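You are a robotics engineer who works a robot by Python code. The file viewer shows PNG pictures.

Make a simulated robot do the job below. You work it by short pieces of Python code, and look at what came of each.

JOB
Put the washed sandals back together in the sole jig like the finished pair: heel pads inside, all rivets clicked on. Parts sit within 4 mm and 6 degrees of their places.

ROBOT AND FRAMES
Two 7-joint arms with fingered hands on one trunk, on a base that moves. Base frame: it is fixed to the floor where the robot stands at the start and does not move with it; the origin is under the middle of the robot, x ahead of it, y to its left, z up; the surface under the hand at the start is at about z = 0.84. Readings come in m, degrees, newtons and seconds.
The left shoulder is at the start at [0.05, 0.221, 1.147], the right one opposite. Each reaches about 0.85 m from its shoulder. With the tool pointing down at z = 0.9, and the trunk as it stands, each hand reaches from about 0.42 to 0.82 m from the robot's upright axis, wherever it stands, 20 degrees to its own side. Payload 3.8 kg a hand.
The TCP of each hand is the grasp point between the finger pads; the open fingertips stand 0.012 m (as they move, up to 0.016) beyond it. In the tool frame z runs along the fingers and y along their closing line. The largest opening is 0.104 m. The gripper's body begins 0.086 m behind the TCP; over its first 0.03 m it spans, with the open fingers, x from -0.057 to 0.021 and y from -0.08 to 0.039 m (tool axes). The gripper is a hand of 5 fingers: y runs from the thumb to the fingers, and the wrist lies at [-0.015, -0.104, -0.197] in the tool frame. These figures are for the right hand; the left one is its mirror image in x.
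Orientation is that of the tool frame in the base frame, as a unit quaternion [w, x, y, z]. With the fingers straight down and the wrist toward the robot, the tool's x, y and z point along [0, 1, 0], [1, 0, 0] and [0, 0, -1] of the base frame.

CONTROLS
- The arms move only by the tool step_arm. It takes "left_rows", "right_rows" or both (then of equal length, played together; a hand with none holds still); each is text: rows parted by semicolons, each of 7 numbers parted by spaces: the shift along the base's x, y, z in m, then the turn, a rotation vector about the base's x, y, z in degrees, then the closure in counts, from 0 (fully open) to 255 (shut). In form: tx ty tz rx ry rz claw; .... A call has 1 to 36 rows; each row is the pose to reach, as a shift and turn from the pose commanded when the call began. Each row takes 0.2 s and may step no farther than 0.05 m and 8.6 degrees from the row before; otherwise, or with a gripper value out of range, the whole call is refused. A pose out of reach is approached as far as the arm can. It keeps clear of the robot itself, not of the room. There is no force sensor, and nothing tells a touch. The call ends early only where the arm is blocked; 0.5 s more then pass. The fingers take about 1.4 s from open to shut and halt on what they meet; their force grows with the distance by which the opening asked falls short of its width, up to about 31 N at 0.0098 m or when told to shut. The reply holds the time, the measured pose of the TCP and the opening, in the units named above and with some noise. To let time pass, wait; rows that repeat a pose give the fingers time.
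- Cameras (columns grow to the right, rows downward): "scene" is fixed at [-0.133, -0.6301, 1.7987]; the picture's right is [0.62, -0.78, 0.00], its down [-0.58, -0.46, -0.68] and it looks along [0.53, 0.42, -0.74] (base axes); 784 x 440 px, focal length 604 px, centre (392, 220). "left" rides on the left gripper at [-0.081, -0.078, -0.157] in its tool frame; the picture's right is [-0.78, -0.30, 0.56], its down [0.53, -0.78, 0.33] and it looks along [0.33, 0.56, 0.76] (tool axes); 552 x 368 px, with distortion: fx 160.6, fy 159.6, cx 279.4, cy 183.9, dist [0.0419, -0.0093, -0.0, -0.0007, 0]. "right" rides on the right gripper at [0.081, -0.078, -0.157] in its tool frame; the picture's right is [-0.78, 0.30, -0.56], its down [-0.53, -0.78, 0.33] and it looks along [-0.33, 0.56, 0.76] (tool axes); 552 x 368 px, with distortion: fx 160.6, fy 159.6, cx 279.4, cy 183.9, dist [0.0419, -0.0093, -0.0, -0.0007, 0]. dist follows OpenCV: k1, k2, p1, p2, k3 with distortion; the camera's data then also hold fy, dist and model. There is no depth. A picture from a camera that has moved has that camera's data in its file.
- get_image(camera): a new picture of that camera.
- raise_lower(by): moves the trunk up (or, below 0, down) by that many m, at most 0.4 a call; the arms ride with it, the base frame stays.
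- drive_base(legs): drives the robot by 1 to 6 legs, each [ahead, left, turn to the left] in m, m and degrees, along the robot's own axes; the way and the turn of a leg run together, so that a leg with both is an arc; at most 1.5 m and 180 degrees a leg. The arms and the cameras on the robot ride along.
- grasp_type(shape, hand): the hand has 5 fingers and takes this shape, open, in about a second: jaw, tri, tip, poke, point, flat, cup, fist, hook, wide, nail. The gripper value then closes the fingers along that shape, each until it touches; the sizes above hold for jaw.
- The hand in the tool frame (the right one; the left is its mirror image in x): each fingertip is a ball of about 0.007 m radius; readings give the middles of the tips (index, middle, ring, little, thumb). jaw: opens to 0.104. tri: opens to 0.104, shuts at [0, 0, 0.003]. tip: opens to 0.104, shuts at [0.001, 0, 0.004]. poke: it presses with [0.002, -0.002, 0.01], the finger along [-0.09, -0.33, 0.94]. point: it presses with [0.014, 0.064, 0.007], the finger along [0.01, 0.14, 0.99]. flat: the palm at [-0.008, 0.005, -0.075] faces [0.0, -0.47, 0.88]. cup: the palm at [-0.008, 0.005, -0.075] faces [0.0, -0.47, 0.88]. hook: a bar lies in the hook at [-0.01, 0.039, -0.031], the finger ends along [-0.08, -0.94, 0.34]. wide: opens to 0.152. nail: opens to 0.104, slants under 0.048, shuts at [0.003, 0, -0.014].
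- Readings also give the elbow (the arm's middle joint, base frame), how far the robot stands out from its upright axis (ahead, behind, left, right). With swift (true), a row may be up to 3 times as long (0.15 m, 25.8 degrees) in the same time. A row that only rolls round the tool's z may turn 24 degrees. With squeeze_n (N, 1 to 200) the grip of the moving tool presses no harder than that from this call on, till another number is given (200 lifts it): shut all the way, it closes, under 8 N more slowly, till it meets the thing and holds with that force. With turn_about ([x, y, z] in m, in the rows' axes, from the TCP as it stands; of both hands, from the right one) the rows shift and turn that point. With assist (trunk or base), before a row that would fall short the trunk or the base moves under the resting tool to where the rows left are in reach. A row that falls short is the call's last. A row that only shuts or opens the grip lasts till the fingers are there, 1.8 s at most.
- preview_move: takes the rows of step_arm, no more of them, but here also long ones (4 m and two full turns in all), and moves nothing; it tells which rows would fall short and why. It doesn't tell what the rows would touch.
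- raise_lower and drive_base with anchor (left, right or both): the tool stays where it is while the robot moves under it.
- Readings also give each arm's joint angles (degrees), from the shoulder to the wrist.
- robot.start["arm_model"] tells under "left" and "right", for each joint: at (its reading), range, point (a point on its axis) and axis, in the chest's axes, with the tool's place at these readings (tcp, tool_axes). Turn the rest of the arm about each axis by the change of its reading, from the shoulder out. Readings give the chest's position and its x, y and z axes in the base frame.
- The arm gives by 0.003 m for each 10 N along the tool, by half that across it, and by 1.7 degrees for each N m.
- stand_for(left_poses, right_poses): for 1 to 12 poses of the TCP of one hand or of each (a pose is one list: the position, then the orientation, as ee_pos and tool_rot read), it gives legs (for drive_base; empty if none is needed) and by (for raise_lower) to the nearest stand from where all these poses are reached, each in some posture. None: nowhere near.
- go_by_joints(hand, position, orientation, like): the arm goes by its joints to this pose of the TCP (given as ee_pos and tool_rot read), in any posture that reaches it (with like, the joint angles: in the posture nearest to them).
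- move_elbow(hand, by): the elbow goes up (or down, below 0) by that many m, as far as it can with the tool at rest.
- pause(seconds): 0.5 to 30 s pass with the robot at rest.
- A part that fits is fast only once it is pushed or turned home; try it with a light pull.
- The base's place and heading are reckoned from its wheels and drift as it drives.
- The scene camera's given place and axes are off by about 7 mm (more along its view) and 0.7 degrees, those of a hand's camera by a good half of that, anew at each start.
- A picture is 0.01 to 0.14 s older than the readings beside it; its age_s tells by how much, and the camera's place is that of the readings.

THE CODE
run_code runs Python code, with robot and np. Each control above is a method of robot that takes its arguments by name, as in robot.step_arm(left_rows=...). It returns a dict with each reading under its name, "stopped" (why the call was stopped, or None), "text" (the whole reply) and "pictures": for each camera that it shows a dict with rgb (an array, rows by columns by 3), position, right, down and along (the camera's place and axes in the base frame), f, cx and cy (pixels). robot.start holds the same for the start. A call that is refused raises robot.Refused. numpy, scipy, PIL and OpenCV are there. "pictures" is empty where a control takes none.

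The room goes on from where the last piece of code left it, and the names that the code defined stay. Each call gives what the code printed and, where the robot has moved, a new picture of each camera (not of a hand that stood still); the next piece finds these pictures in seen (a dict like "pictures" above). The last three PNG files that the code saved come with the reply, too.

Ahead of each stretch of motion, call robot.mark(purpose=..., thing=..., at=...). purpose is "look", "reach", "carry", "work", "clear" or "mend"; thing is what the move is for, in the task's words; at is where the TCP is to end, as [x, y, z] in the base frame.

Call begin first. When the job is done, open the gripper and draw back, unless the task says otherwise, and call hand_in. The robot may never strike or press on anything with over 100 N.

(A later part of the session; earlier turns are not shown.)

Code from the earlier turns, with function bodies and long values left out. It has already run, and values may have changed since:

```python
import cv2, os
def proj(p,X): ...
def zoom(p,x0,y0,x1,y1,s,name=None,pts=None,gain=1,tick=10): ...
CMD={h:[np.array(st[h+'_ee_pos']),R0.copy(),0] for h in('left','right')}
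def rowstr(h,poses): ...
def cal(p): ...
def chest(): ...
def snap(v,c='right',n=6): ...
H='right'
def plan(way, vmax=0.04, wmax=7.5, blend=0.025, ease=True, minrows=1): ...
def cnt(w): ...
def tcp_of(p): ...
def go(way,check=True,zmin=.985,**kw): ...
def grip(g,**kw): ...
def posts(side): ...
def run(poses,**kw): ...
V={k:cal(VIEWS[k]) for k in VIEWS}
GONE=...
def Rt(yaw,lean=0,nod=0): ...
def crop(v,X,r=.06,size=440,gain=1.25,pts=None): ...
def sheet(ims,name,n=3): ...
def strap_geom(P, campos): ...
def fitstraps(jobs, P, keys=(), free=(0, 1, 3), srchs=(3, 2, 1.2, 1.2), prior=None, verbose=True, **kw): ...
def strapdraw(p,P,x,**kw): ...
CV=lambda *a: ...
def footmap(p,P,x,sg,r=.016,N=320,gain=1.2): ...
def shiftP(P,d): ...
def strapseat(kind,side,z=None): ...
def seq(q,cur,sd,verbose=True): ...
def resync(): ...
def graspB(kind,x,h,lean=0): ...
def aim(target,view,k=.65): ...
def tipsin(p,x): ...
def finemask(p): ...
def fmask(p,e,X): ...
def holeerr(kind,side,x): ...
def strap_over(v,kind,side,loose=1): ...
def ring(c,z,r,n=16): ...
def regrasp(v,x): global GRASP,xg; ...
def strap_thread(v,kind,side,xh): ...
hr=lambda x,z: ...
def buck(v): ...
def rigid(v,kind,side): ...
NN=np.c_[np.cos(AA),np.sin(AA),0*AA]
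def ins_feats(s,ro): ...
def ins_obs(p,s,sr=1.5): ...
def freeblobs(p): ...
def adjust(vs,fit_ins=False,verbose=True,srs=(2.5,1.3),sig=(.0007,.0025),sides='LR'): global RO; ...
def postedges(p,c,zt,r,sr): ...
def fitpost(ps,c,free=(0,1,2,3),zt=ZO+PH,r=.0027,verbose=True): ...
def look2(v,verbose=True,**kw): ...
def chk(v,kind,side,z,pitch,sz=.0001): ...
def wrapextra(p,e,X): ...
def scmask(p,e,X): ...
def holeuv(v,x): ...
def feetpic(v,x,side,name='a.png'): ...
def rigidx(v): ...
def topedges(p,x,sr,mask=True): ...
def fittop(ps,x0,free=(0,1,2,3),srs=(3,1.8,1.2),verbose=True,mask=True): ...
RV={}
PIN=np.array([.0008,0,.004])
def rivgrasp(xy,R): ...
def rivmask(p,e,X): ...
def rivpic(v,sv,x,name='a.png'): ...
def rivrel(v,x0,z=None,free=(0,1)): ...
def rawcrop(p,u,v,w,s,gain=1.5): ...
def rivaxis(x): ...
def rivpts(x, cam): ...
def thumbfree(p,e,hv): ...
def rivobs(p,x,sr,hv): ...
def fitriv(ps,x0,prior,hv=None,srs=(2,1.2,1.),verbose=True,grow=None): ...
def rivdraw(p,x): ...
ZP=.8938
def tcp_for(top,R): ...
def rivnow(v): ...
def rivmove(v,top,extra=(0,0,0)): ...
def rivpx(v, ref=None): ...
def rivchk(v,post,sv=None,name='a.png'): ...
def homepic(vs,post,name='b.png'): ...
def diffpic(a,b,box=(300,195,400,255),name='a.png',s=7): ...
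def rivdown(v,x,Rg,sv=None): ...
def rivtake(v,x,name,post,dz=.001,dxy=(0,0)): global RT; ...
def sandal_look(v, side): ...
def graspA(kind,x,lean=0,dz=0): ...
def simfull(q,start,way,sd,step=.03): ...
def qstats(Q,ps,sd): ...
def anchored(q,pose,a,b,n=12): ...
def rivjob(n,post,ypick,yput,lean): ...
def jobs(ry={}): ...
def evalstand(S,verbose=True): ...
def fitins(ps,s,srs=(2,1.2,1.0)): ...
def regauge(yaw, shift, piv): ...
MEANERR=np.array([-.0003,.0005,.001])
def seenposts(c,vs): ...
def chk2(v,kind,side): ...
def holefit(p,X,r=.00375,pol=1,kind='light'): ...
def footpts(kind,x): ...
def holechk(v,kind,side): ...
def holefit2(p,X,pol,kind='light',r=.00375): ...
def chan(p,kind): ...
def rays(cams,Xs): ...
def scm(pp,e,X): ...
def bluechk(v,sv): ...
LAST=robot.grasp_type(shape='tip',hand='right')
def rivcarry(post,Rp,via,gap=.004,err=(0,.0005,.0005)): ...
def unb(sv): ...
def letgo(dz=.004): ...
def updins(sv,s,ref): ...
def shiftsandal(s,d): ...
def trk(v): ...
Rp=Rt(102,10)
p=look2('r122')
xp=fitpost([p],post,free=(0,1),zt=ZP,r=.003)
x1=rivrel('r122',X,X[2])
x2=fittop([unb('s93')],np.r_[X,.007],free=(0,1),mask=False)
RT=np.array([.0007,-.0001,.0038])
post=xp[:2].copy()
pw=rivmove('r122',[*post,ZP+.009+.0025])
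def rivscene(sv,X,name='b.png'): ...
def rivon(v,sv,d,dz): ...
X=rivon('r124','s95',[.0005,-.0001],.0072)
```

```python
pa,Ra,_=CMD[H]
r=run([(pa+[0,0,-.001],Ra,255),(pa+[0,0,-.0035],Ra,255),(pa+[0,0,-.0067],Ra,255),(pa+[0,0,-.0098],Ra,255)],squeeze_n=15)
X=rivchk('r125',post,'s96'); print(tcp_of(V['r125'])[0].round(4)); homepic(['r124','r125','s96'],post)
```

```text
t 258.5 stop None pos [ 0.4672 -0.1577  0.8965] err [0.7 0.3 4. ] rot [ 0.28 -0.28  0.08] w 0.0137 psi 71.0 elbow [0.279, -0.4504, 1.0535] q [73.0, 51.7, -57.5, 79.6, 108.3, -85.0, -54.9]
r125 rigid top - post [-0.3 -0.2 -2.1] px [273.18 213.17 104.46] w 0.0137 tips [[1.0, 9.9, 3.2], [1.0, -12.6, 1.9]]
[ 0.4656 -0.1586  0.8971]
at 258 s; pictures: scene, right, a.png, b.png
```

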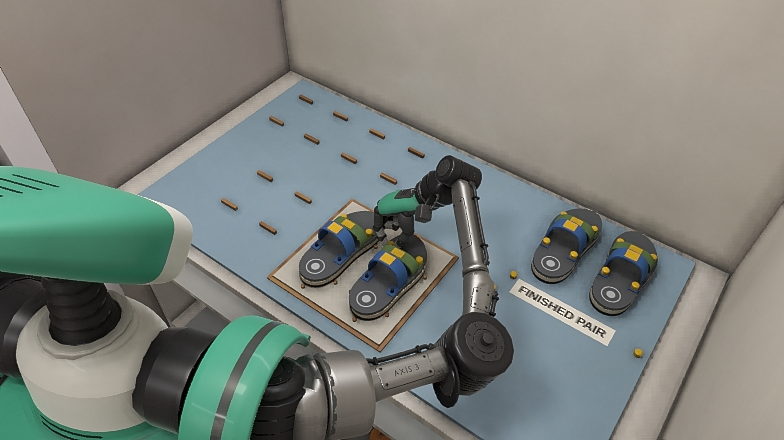

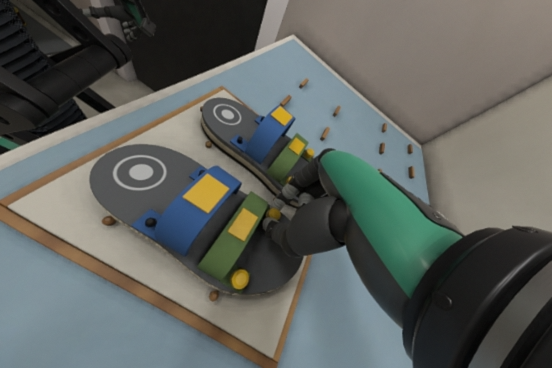

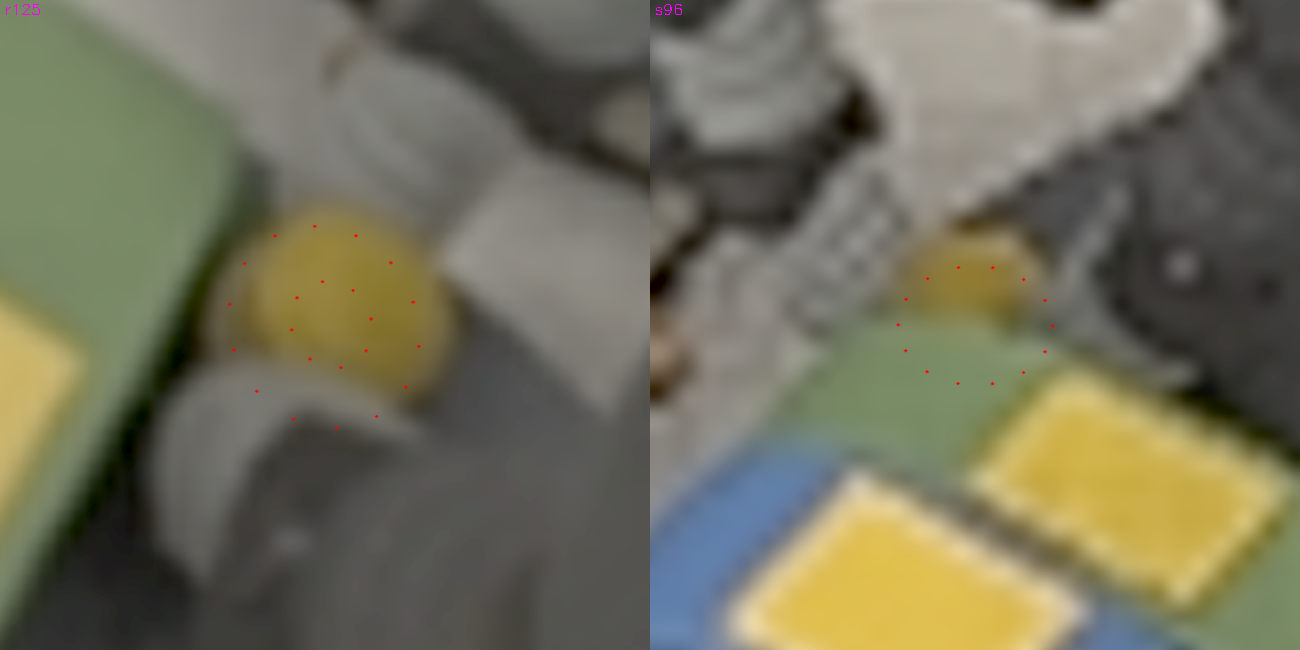

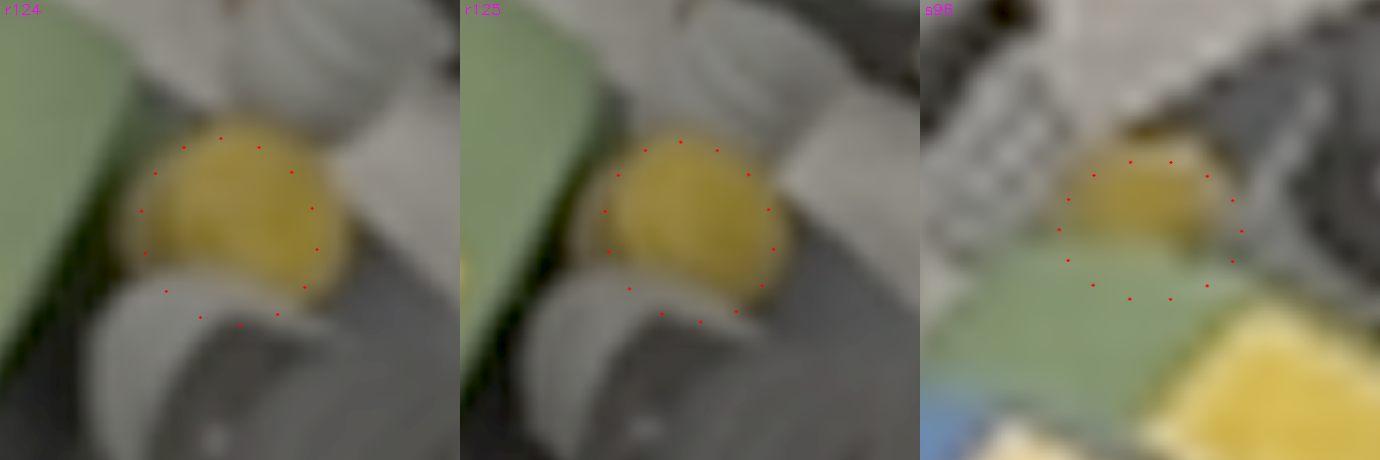

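```python
pa,Ra,_=CMD[H]
r=run([(pa+[0,0,.0045],Ra,255),(pa+[0,0,.0085],Ra,255)],squeeze_n=4)
X=rivchk('r126',post,'s97',name='b.png'); diffpic('s95','s97',box=(345,225,445,325),s=7)
```

```text
t 259.4 stop None pos [ 0.4649 -0.1573  0.8995] err [-1.6  0.7 -1.5] rot [ 0.14 -0.07  0.09] w 0.0139 psi 70.9 elbow [0.2778, -0.4557, 1.0559] q [73.2, 51.7, -57.4, 80.0, 108.3, -85.3, -54.3]
r126 rigid top - post [-0.6  0.8  0.6] px [271.92 214.4  113.13] w 0.0139 tips [[1.1, 11.5, 2.9], [0.1, -13.5, 3.4]]
at 259 s; pictures: scene, b.png, a.png
```

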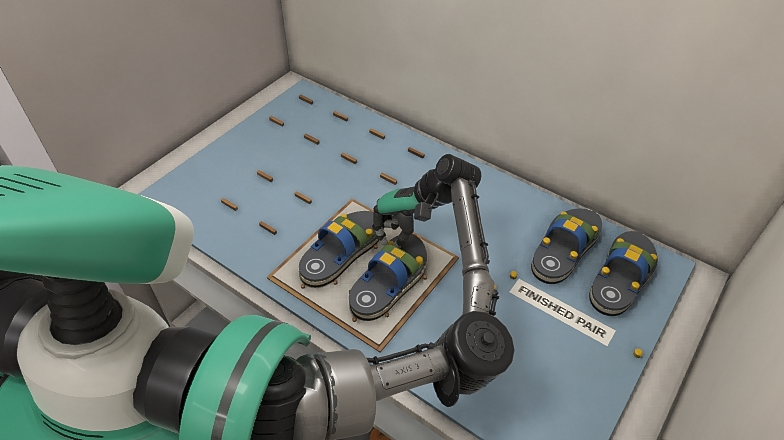

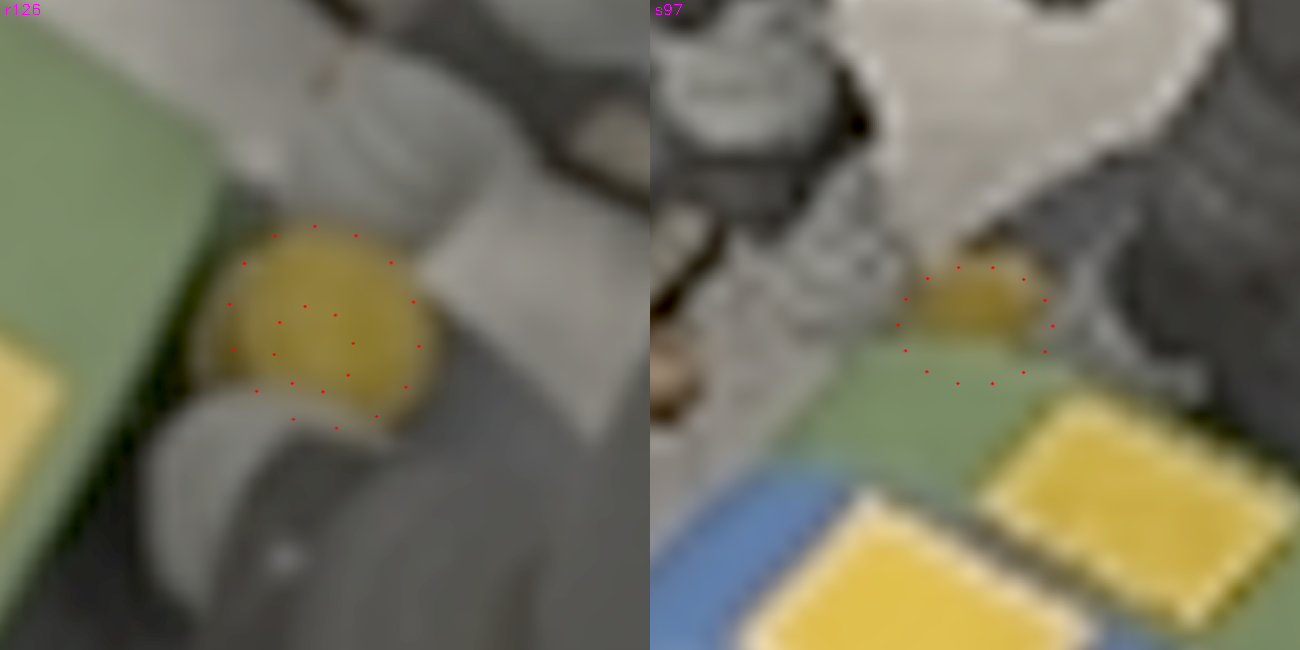

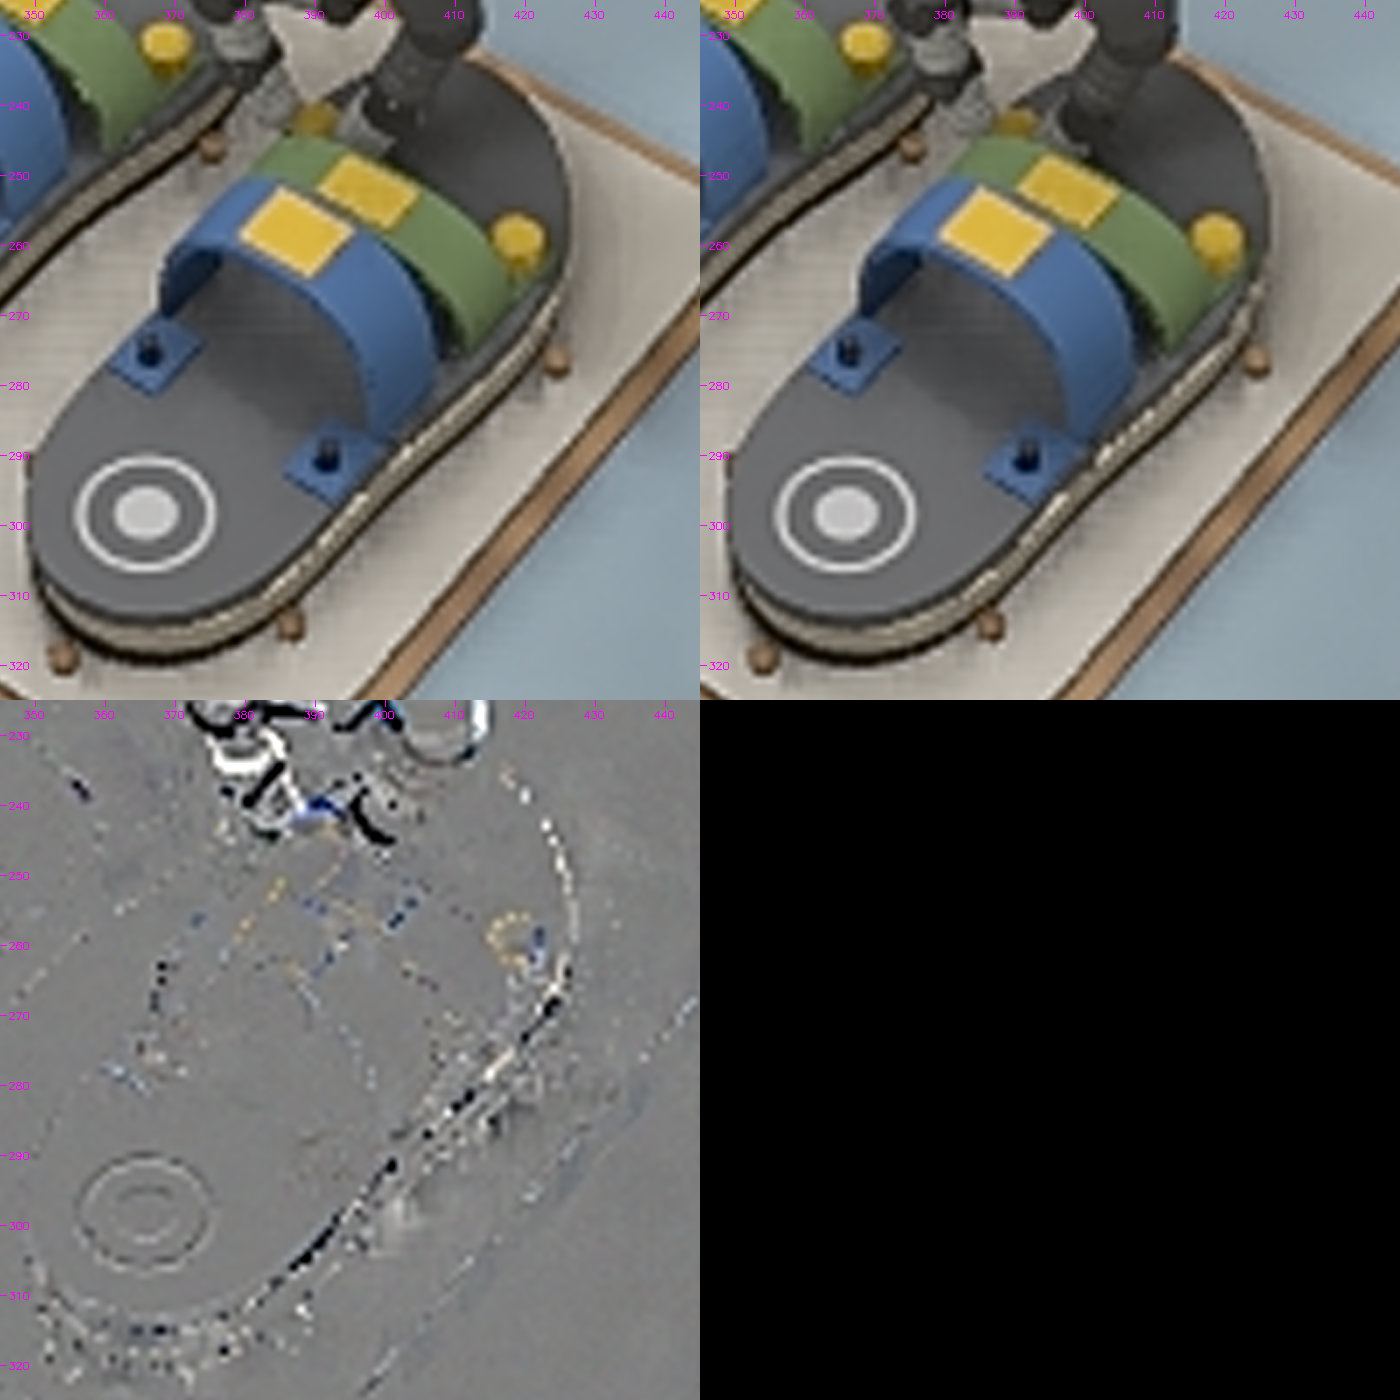

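```python
pa,Ra,_=CMD[H]
r=run([(pa+[0,0,.003],Ra,255)])
X=rivchk('r127',post,'s98',name='b.png'); diffpic('s97','s98',box=(345,225,445,325),s=7)
```

```text
t 260.0 stop None pos [ 0.4654 -0.1585  0.9042] err [-1.1 -0.5  0.2] rot [ 0.14 -0.07  0.09] w 0.0136 psi 70.7 elbow [0.2781, -0.4519, 1.0566] q [73.5, 51.8, -57.2, 80.0, 108.5, -85.7, -54.1]
r127 rigid top - post [-0.3  0.4  2.6] px [271.35 214.08 117.32] w 0.0136 tips [[0.5, 12.1, 4.0], [1.1, -14.0, 3.0]]
at 260 s; pictures: scene, right, b.png, a.png
```

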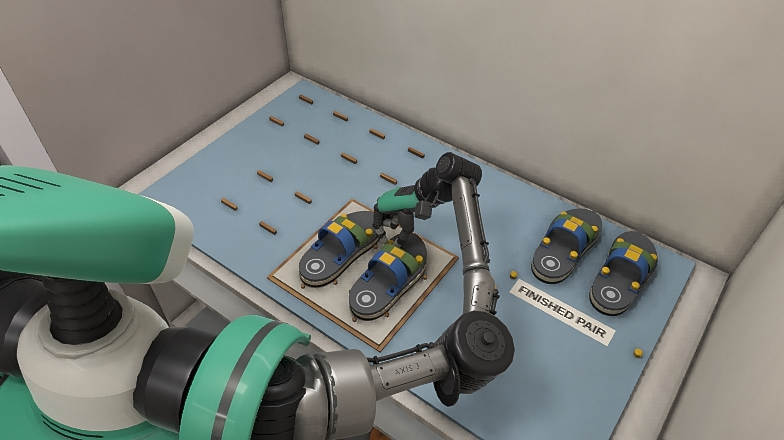

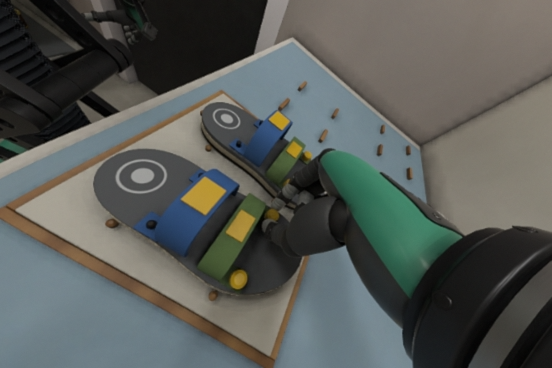

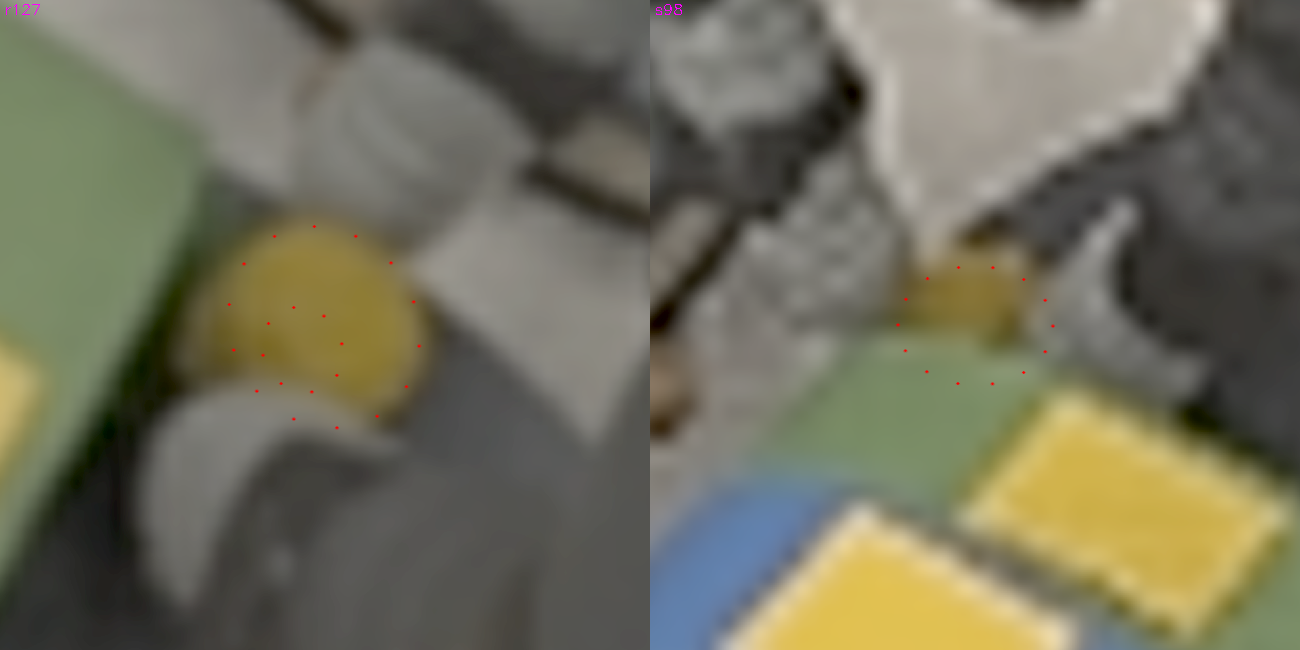

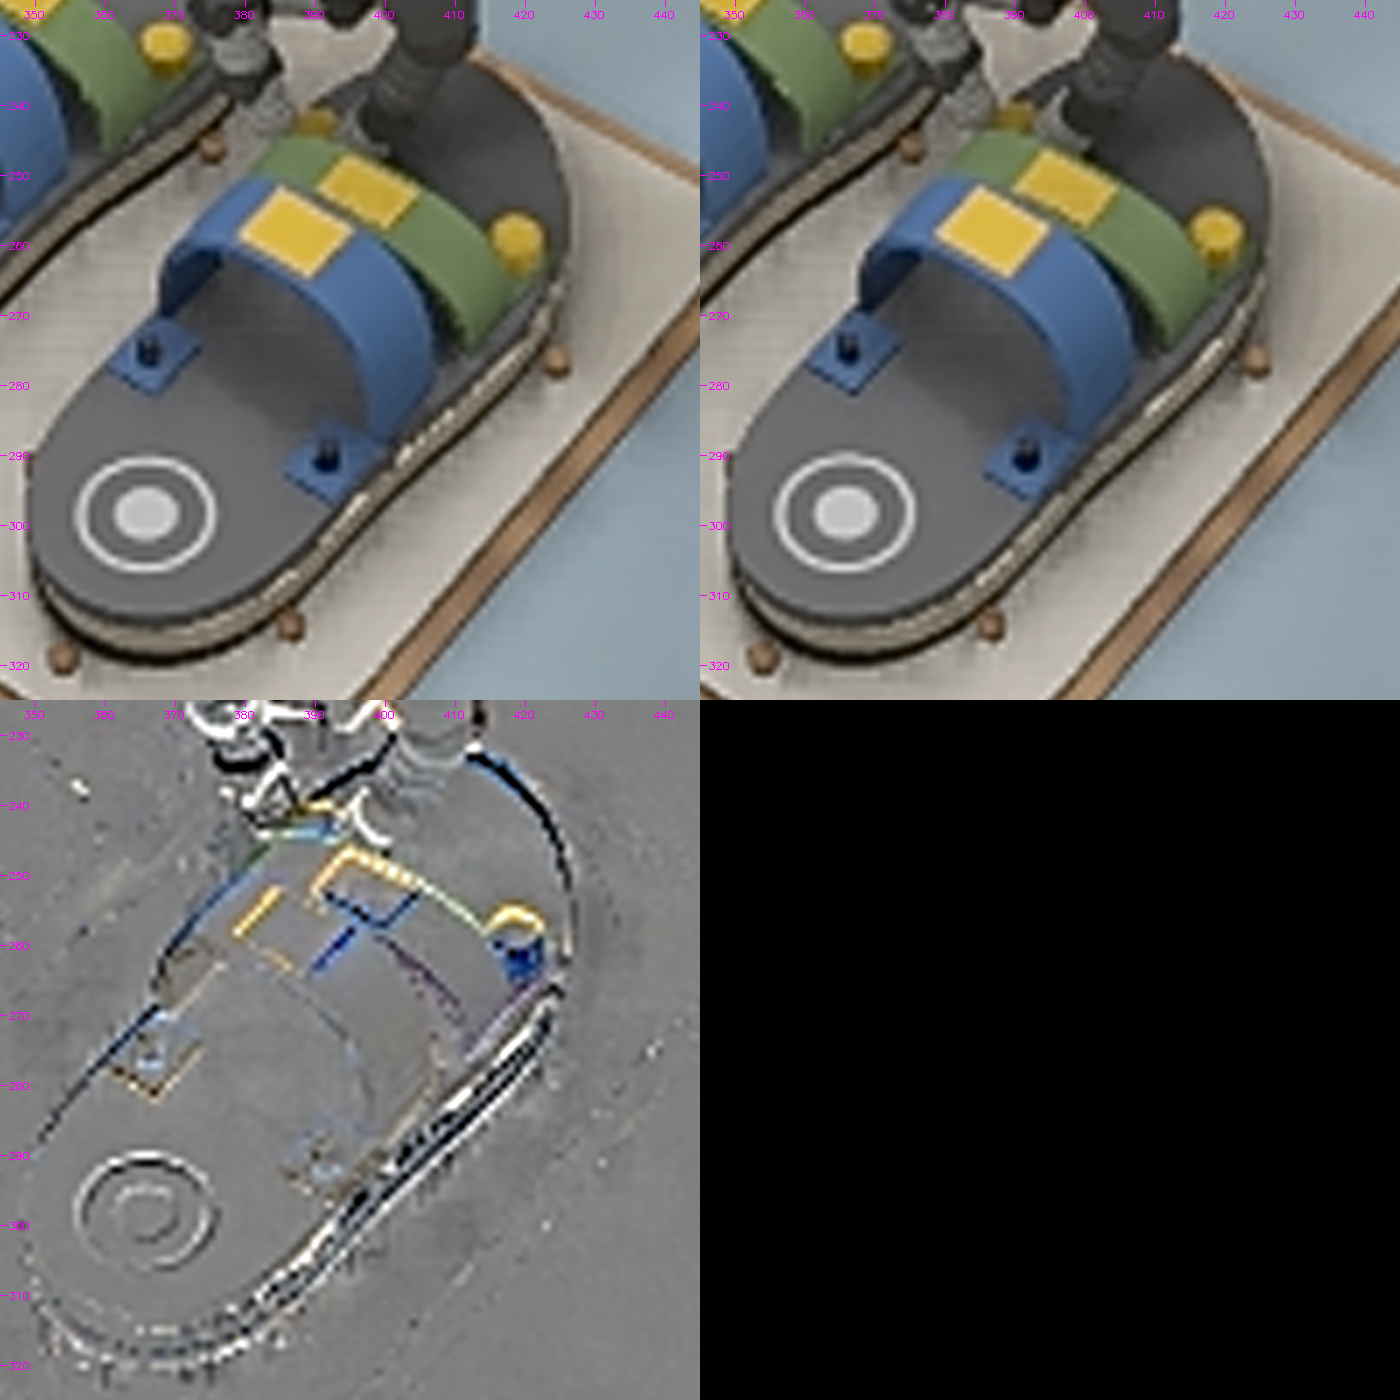

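```python
letgo(.0048)
Rg=Rt(48,-25); pg=rivgrasp(RV['r3'],Rg); pa,Ra,ga=CMD[H]
robot.mark(purpose='reach',thing='rivet',at=np.round(pg,3).tolist())
way=[(pa+[0.002,0,.018],Ra,ga,.012),(pa+[.07,.02,.03],Rt(80,-5),ga),(pg+[-.01,-.003,.035],Rg,cnt(.025)),(pg+[0,0,.02]-MEANERR,Rg,cnt(.025),.015)]
Q,ps=simfull(LAST['right_joint angles'],(pa,Ra),way,chest()); print(qstats(Q,ps,chest()))
cam=np.array([p_+R_@[.081,-.078,-.157] for p_,R_,_ in ps]); print(cam[::2].round(3))
r=go(way); GONE.add('r3')
V['s99']=cal(snap('s99','scene',10))
d=updins('s99','R','s92'); dl=updins('s99','L','s92'); shiftsandal('R',d)
p=look2('r128'); x=rivrel('r128',RV['r3'])
sheet([crop(p,x[:3],r=.035,size=720,gain=1.4,pts=proj(p,x[:3]+NN[::2]*.007)),cv2.resize(zoom(V['s99'],280,170,460,350,4,None,gain=1.3),(720,720))],'a.png',2)
```

```text
t 260.5 stop None pos [ 0.4656 -0.157   0.8992] err [-0.9  1.   0. ] rot [ 0.14 -0.07  0.09] w 0.0136 psi 70.7 elbow [0.2788, -0.4505, 1.0547] q [73.2, 51.5, -57.2, 79.5, 108.2, -85.4, -54.6]
t 262.0 stop None pos [ 0.4658 -0.1567  0.8992] err [-0.7  1.3  0. ] rot [ 0.14 -0.07  0.09] w 0.0243 psi 70.7 elbow [0.2788, -0.4505, 1.0547] q [73.2, 51.5, -57.2, 79.6, 108.2, -85.4, -54.5]
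{'m': np.float64(28.19490411175383), 'j': np.int64(6), 'ez': np.float64(1.056708735902635), 'ew': np.float64(0.2600252465483644), 'ww': np.float64(0.4596425051873031), 'dmax': np.float64(0.5177054460269173), 'dmin': np.float64(0.4895803067703605), 'q': array([ 80.,  41., -70.,  79.,  45., -60.,   7.])}
[[ 0.434 -0.245  1.08 ]
 [ 0.43  -0.224  1.084]
 [ 0.43  -0.193  1.075]
 [ 0.436 -0.147  1.05 ]
 [ 0.452 -0.097  1.02 ]
 [ 0.473 -0.073  0.991]]
t 265.3 stop None pos [ 0.628  -0.1092  0.8836] err [-1.  -0.8  1.1] rot [-0.04  0.04 -0.  ] w 0.0251 psi 74.1 elbow [0.3002, -0.3967, 1.0528] q [78.7, 40.5, -68.9, 79.2, 44.4, -60.3, 6.5]
R shift [0.32 0.21] -0.06
L shift [0.02 0.02] 0.01
r128 [38, 0] [] [-1.  -0.4 -1.   0.5 -1.6  0.1] tcp [ 0.6268 -0.1077  0.8818] fk [ 0.628  -0.1092  0.8836]
med 0.142  [-0.0392  0.    ]
top [ 0.6298 -0.108   0.8596  0.007 ] [28] med 0.26
rivet top in tool [ 7.1  1.8 21.2] px [261.07 213.48] tips [[0.2, 19.7, 4.2], [0.2, -20.3, 2.6]] tcp z 0.8818
at 265 s; pictures: scene, right, a.png
```

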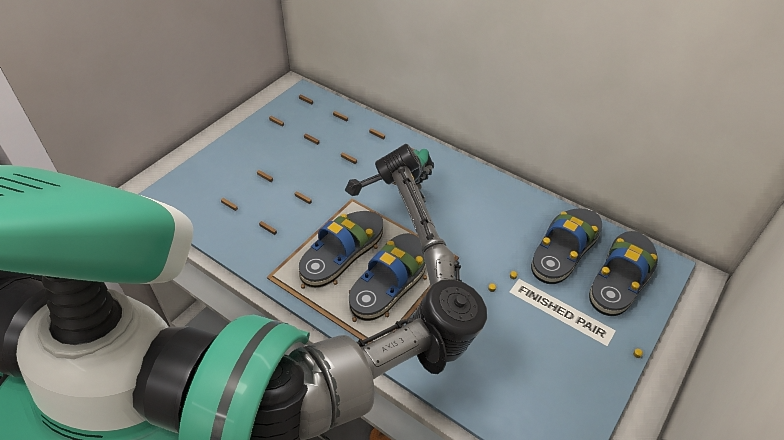

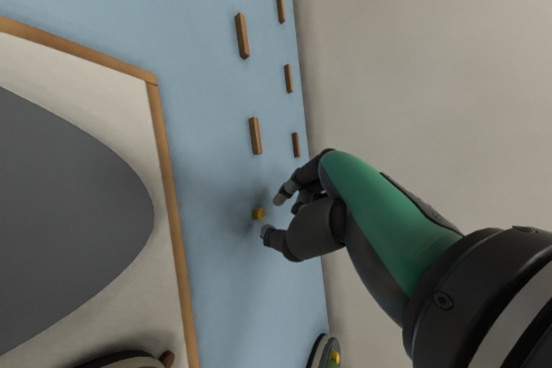

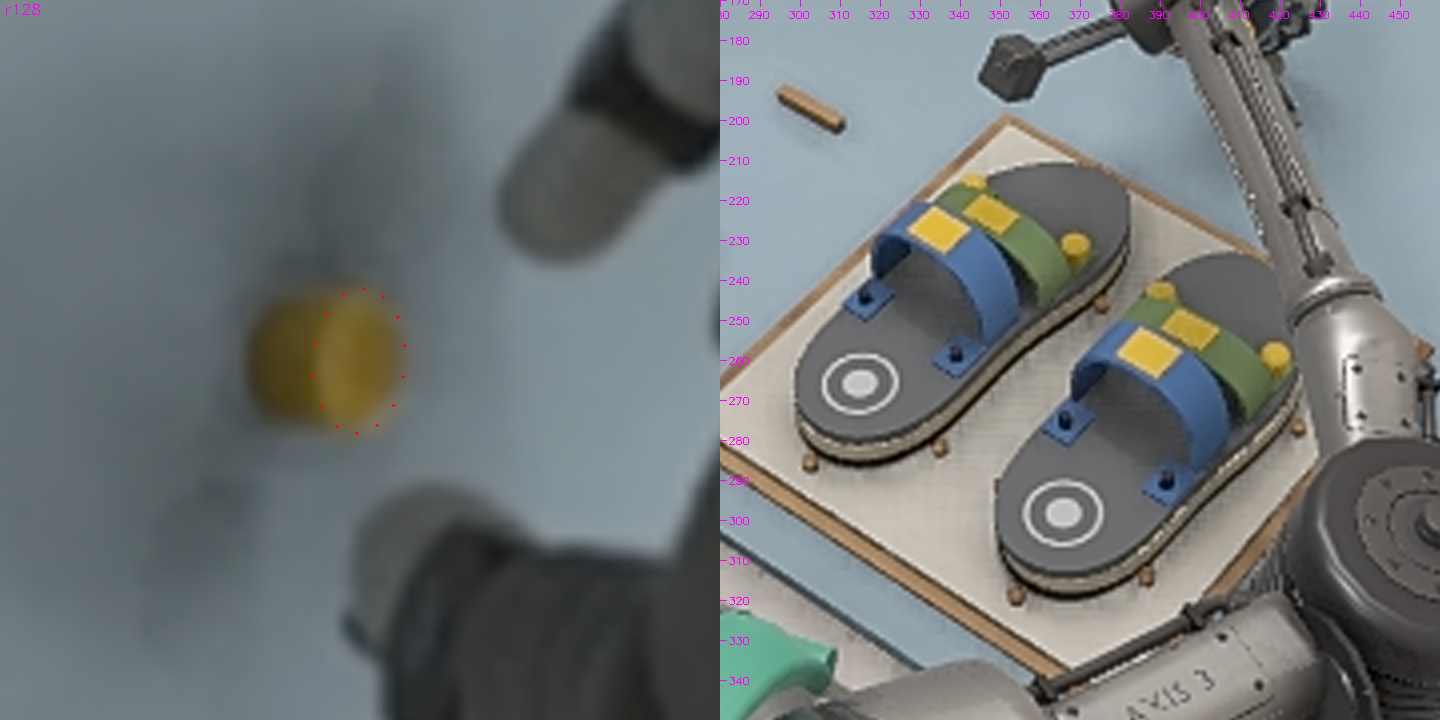

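```python
x[:2]=(x[:2]+RV['r3'][:2])/2
x,rel=rivdown('r128',x,Rg); trk('r128d'); x=rivrel('r128d',x); t,Rr=tcp_of(V['r128d']); print('rivet - pinch point, world',((x[:3]-t-Rr@PIN)*1e3).round(1))
sheet([rawcrop(V[k],272,214,24,14,1.4) for k in('r128d',)],'a.png',1)
```

```text
t 266.2 stop None pos [ 0.6302 -0.1066  0.8641] err [-0.1  1.6  1.4] rot [-0.04  0.04 -0.  ] w 0.0252 psi 74.2 elbow [0.2981, -0.3943, 1.0478] q [77.2, 39.7, -69.3, 77.7, 43.2, -58.4, 6.9]
top [ 0.6339 -0.1084  0.8596  0.007 ] [28] med 0.15
rivet top in tool [-0.6  1.1  6.9] px [272.4  214.82] tips [[0.2, 19.7, 4.2], [0.2, -20.3, 2.6]] tcp z 0.8656
r128d [33, 0] [] [-2.   0.5 -0.5  0.  -0.4 -0.2] tcp [ 0.629  -0.1072  0.8641] fk [ 0.6302 -0.1066  0.8641]
med 0.12  [-0.0392  0.    ]
top [ 0.6303 -0.1083  0.8596  0.007 ] [28] med 0.14
rivet top in tool [0.4 0.1 4.8] px [272.4  214.86] tips [[0.2, 19.7, 4.2], [0.2, -20.3, 2.6]] tcp z 0.8641
rivet - pinch point, world [ 0.6 -0.4 -0.6]
at 266 s; pictures: scene, right, a.png
```

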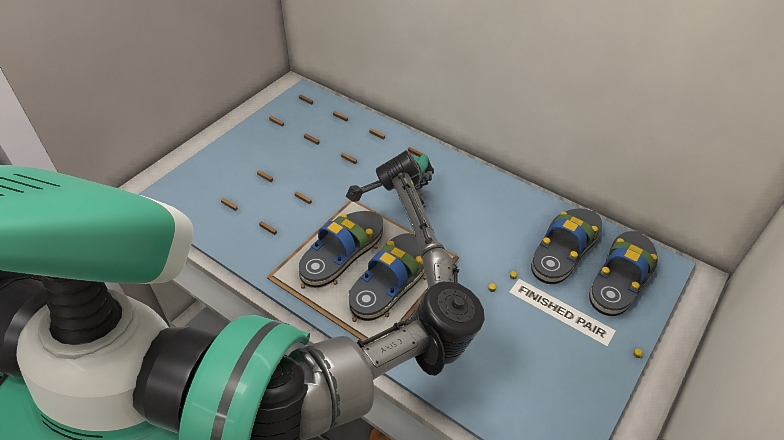

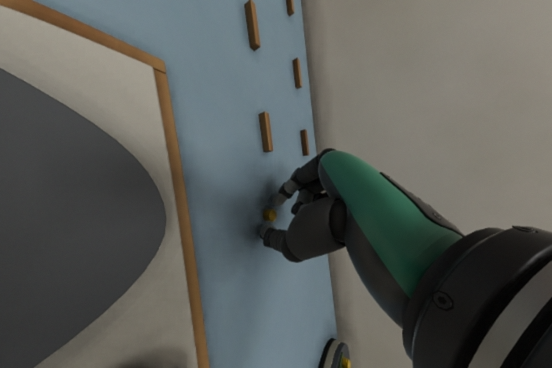

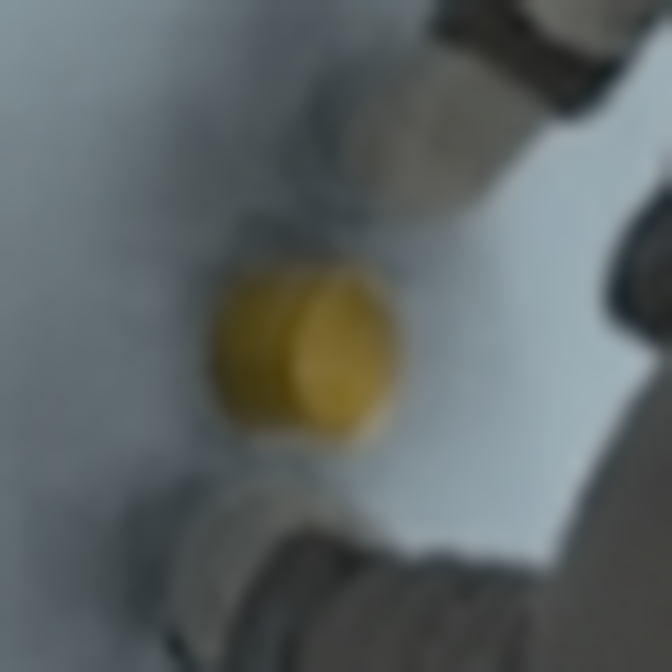

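```python
def rivtake2(v,x,name,post,dz=.0005,dxy=(0,0),sides='LR'):
    global RT
    pa,Ra,ga=CMD[H]
    run([(pa+[dxy[0],dxy[1],-dz],Ra,cnt(.021))]); grip(255,squeeze_n=5); GONE.add(name)
    snap(v); trk(v); x=rivrel(v,x); t,Rr=tcp_of(V[v]); RT=(x[:3]-t)@Rr
    robot.mark(purpose='carry',thing='rivet',at=[*np.round(post[:2],3),.9])
    pa,Ra,_=CMD[H]; run([(pa+[0,0,.008],Ra,255),(pa+[0,0,.016],Ra,255)])
    snap(v+'u'); trk(v+'u'); t,Rr=tcp_of(V[v+'u']); X=t+Rr@RT; x=rivrel(v+'u',X,X[2]); RT=(x[:3]-t)@Rr
    fitriv([V[v+'u']],np.r_[x[:3],0,0],[.003,.003,.0001,.3,.3],hv=v+'u')
    sheet([rawcrop(V[k],272,216,16,16,1.5) for k in(v,v+'u')],'a.png',2); return x
post=posts('L')[2][:2]
x=rivtake2('r129',x,'r3',post,dz=.0006,dxy=(.0003,-.0002)); print(RT*1e3,LAST['right_grip_width'])
# the left sandal's rear posts, from the pictures taken since it last moved
for i in(2,3):
    c=posts('L')[i]; print(c.round(4))
    for v in('r99','r100','r103','r108','r109','r111','r113','r116','r117','r122','r123'):
        print(v,end=' '); fitpost([V[v]],c,free=(0,1),zt=ZP,r=.003)
    fitpost([unb('s99')],c,free=(0,1),zt=ZP,r=.003)
```

```text
t 266.9 stop None pos [ 0.6299 -0.1068  0.864 ] err [-0.7  1.6  1.9] rot [ 0.06 -0.03 -0.02] w 0.0245 psi 75.6 elbow [0.2984, -0.3934, 1.046] q [78.1, 39.9, -71.0, 77.6, 43.8, -57.6, 7.6]
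t 267.6 stop None pos [ 0.6295 -0.1063  0.8642] err [-1.1  2.1  2.1] rot [0.19 0.07 0.14] w 0.0175 psi 75.6 elbow [0.2984, -0.3934, 1.046] q [78.1, 40.0, -71.0, 77.7, 43.8, -57.6, 7.7]
r129 [34, 0] [] [-1.   0.1 -0.5  0.3 -0.4 -0.4] tcp [ 0.6286 -0.1061  0.8633] fk [ 0.6295 -0.1063  0.8642]
med 0.142  [-0.0392  0.    ]
top [ 0.6292 -0.1068  0.8596  0.007 ] [11] med 0.14
rivet top in tool [ 0.7 -0.1  3.8] px [272.65 214.72] tips [[0.8, 13.6, 3.3], [0.5, -11.8, 2.8]] tcp z 0.8633
t 268.5 stop None pos [ 0.6309 -0.1084  0.8771] err [ 0.3  0.  -1. ] rot [-0.06  0.04  0.1 ] w 0.0146 psi 75.1 elbow [0.3035, -0.3936, 1.055] q [79.1, 40.2, -70.3, 78.0, 44.8, -59.0, 6.7]
r129u [36, 0] [] [-1.1  0.2 -1.   0.3 -0.5 -0.4] tcp [ 0.6299 -0.1079  0.8762] fk [ 0.6309 -0.1084  0.8771]
med 0.138  [-0.0392  0.    ]
top [ 0.629  -0.1081  0.8725  0.007 ] [13] med 0.12
rivet top in tool [ 2.  -0.8  3.1] px [271.78 214.58] tips [[1.2, 12.8, 4.5], [-0.2, -13.1, 3.1]] tcp z 0.8762
rivet top [ 0.6323 -0.1092  0.8725] lean [10.6  2.3] n [23] mean 0.03 med 0.11 sd [0.2 0.2 0.1 1.2 2.3]
[ 2.03922656 -0.79637055  3.12020251] 0.0146
[ 0.3748 -0.0432  0.8655]
r99 post [ 0.375  -0.0433  0.8938  0.003 ] d [ 0.2 -0.1] [13] med 0.09
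r100 post [ 0.375  -0.0434  0.8938  0.003 ] d [ 0.2 -0.2] [13] med 0.05
r103 post [ 0.375  -0.0434  0.8938  0.003 ] d [ 0.1 -0.2] [13] med 0.08
r108 post [ 0.3749 -0.0435  0.8938  0.003 ] d [ 0.  -0.3] [15] med 0.05
r109 post [ 0.3748 -0.0434  0.8938  0.003 ] d [-0.  -0.2] [15] med 0.1
r111 post [ 0.3748 -0.0435  0.8938  0.003 ] d [-0.  -0.3] [15] med 0.16
r113 post [ 0.3748 -0.0435  0.8938  0.003 ] d [-0.  -0.3] [15] med 0.09
r116 post [ 0.3749 -0.0443  0.8938  0.003 ] d [ 0.1 -1.1] [15] med 0.14
r117 post [ 0.375  -0.0442  0.8938  0.003 ] d [ 0.2 -1. ] [15] med 0.12
r122 post [ 0.3727 -0.0444  0.8938  0.003 ] d [-2.1 -1.2] [6] med 0.06
r123 post [ 0.3748 -0.0441  0.8938  0.003 ] d [-0.  -0.9] [14] med 0.29
post [ 0.3756 -0.0418  0.8938  0.003 ] d [0.8 1.4] [14] med 0.07
[ 0.3765 -0.1022  0.8655]
r99 post [ 0.3768 -0.1017  0.8938  0.003 ] d [0.3 0.5] [15] med 0.37
r100 post [ 0.3767 -0.1018  0.8938  0.003 ] d [0.2 0.4] [15] med 0.29
r103 post [ 0.3764 -0.1018  0.8938  0.003 ] d [-0.1  0.4] [12] med 0.16
r108 post [ 0.3762 -0.102   0.8938  0.003 ] d [-0.4  0.2] [15] med 0.11
r109 post [ 0.3762 -0.102   0.8938  0.003 ] d [-0.3  0.2] [15] med 0.14
r111 post [ 0.3762 -0.102   0.8938  0.003 ] d [-0.3  0.2] [15] med 0.07
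r113 post [ 0.3761 -0.1023  0.8938  0.003 ] d [-0.4 -0.1] [12] med 0.06
r116 post [ 0.3764 -0.1029  0.8938  0.003 ] d [-0.2 -0.7] [15] med 0.15
r117 post [ 0.3764 -0.1026  0.8938  0.003 ] d [-0.2 -0.4] [15] med 0.06
r122 post [ 0.3767 -0.1026  0.8938  0.003 ] d [ 0.1 -0.4] [15] med 0.06
r123 post [ 0.3767 -0.1029  0.8938  0.003 ] d [ 0.2 -0.7] [15] med 0.11
post [ 0.3755 -0.1027  0.8938  0.003 ] d [-1.  -0.5] [15] med 0.07
at 269 s; pictures: scene, right, a.png
```

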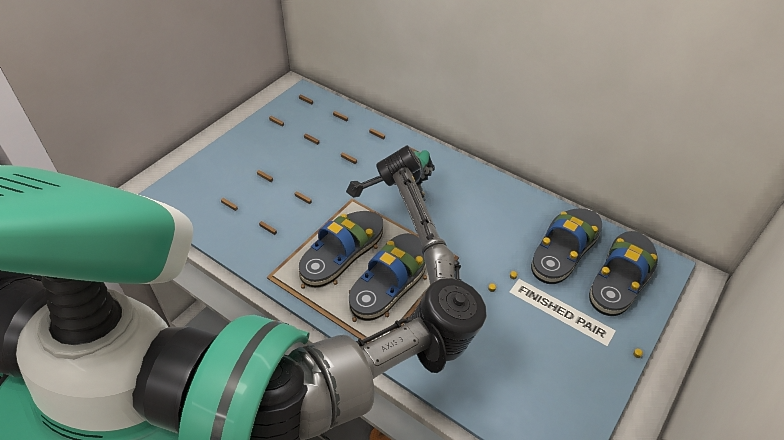

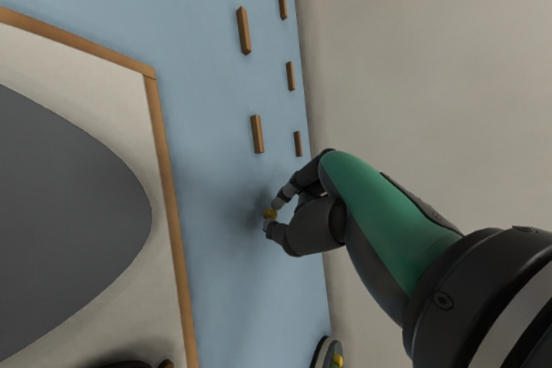

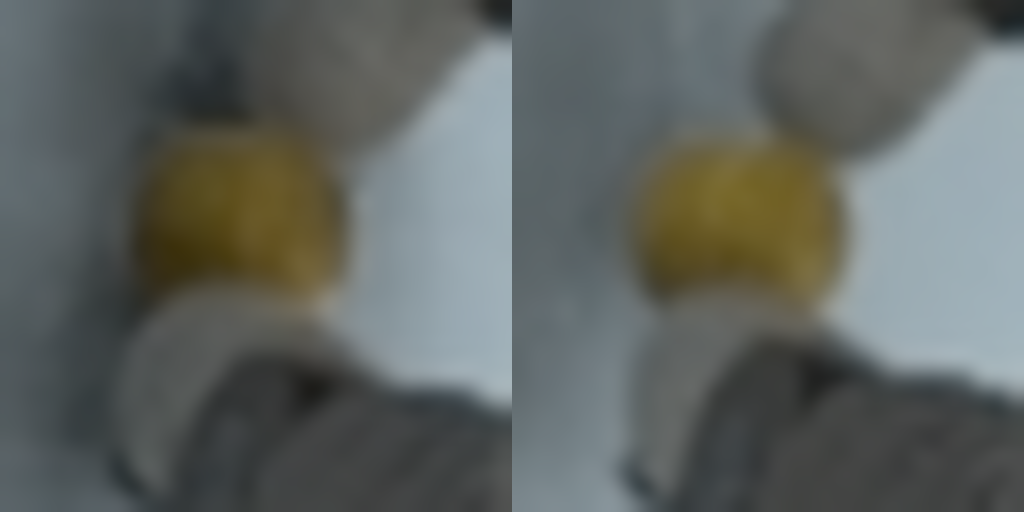

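```python
RT=np.array([.0015,-.0004,.0041]); post=np.array([.3749,-.0436]); Rp=Rt(86,-25)
pw=tcp_for([post[0]-.005,post[1],ZP+.009+.007],Rp); pa,Ra,_=CMD[H]
way=[(np.array([.61,-.10,.925]),Ra,255,.028),(np.array([.48,-.06,.962]),Rt(70,-25),255,.04),(np.r_[pw[0]-.008,pw[1],.96],Rp,255,.035),(pw+[-.006,0,.012],Rp,255,.02),(pw,Rp,255,.008)]
Q,ps=simfull(LAST['right_joint angles'],(pa,Ra),way,chest()); print(qstats(Q,ps,chest()))
ps=plan(way); print(np.array([a[0] for a in ps]).round(3)); print(robot.preview_move(right_rows=rowstr(H,ps))['text'][:400])
```

```text
{'m': np.float64(13.648874254080852), 'j': np.int64(4), 'ez': np.float64(1.058281355709019), 'ew': np.float64(0.250955596200486), 'ww': np.float64(0.5745901461167173), 'dmax': np.float64(0.5121144608640228), 'dmin': np.float64(0.31565876723448544), 'q': array([ 75.,  56., -70., 129.,  53., -62.,   2.])}
[[ 0.625 -0.106  0.89 ]
 [ 0.614 -0.102  0.913]
 [ 0.591 -0.094  0.93 ]
 [ 0.558 -0.084  0.94 ]
 [ 0.523 -0.073  0.95 ]
 [ 0.489 -0.063  0.958]
 [ 0.456 -0.057  0.962]
 [ 0.423 -0.052  0.961]
 [ 0.391 -0.047  0.96 ]
 [ 0.367 -0.044  0.955]
 [ 0.363 -0.043  0.939]
 [ 0.365 -0.043  0.925]
 [ 0.368 -0.043  0.917]
 [ 0.37  -0.043  0.914]]
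every row is in reach
right fingertips at the last pose, as now bent (base frame): [[0.371, -0.03, 0.91], [0.354, -0.045, 0.968], [0.365, -0.048, 0.981], [0.373, -0.049, 0.991], [0.369, -0.056, 0.912]]
at 269 s; pictures: scene
```

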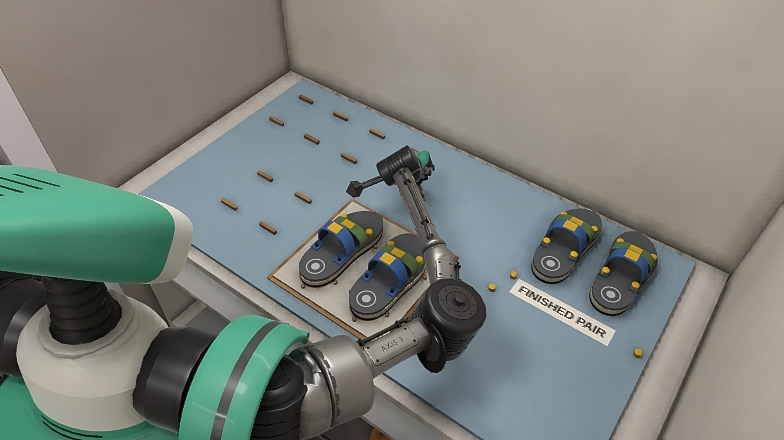

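```python
r=run(ps)
X=rivchk('r130',post,'s100'); x1=rivrel('r130',X,X[2]); print(((x1[:3]-X)*1e3).round(1))
p=V['r130']; fitpost([p],post,free=(0,1),zt=ZP,r=.003); fitpost([p],posts('L')[3],free=(0,1),zt=ZP,r=.003)
sheet([rawcrop(p,275,212,45,9,1.7)],'b.png',1)
```

```text
t 271.8 stop None pos [ 0.3688 -0.0418  0.9136] err [-0.8  1.4 -0.5] rot [-0.   -0.32  0.25] w 0.0 psi 77.5 elbow [0.2725, -0.4683, 1.0577] q [74.9, 55.7, -70.2, 129.5, 52.5, -62.5, 1.6]
r130 rigid top - post [-6.8  1.1 13. ] px [268.61 204.3    1.31] w 0.0 tips [[0.4, 5.0, 3.9], [0.1, -4.2, 3.1]]
top [ 0.3596 -0.0445  0.9085  0.007 ] [1] med 0.0
rivet top in tool [ 9.  -2.9  0.5] px [267.23 212.83] tips [[0.4, 5.0, 3.9], [0.1, -4.2, 3.1]] tcp z 0.9128
[-8.5 -1.9  0. ]
post [ 0.3748 -0.0433  0.8938  0.003 ] d [-0.1  0.3] [1] med 0.0
post [ 0.375  -0.1021  0.8938  0.003 ] d [-1.5  0.1] [11] med 0.12
at 272 s; pictures: scene, right, a.png, b.png
```

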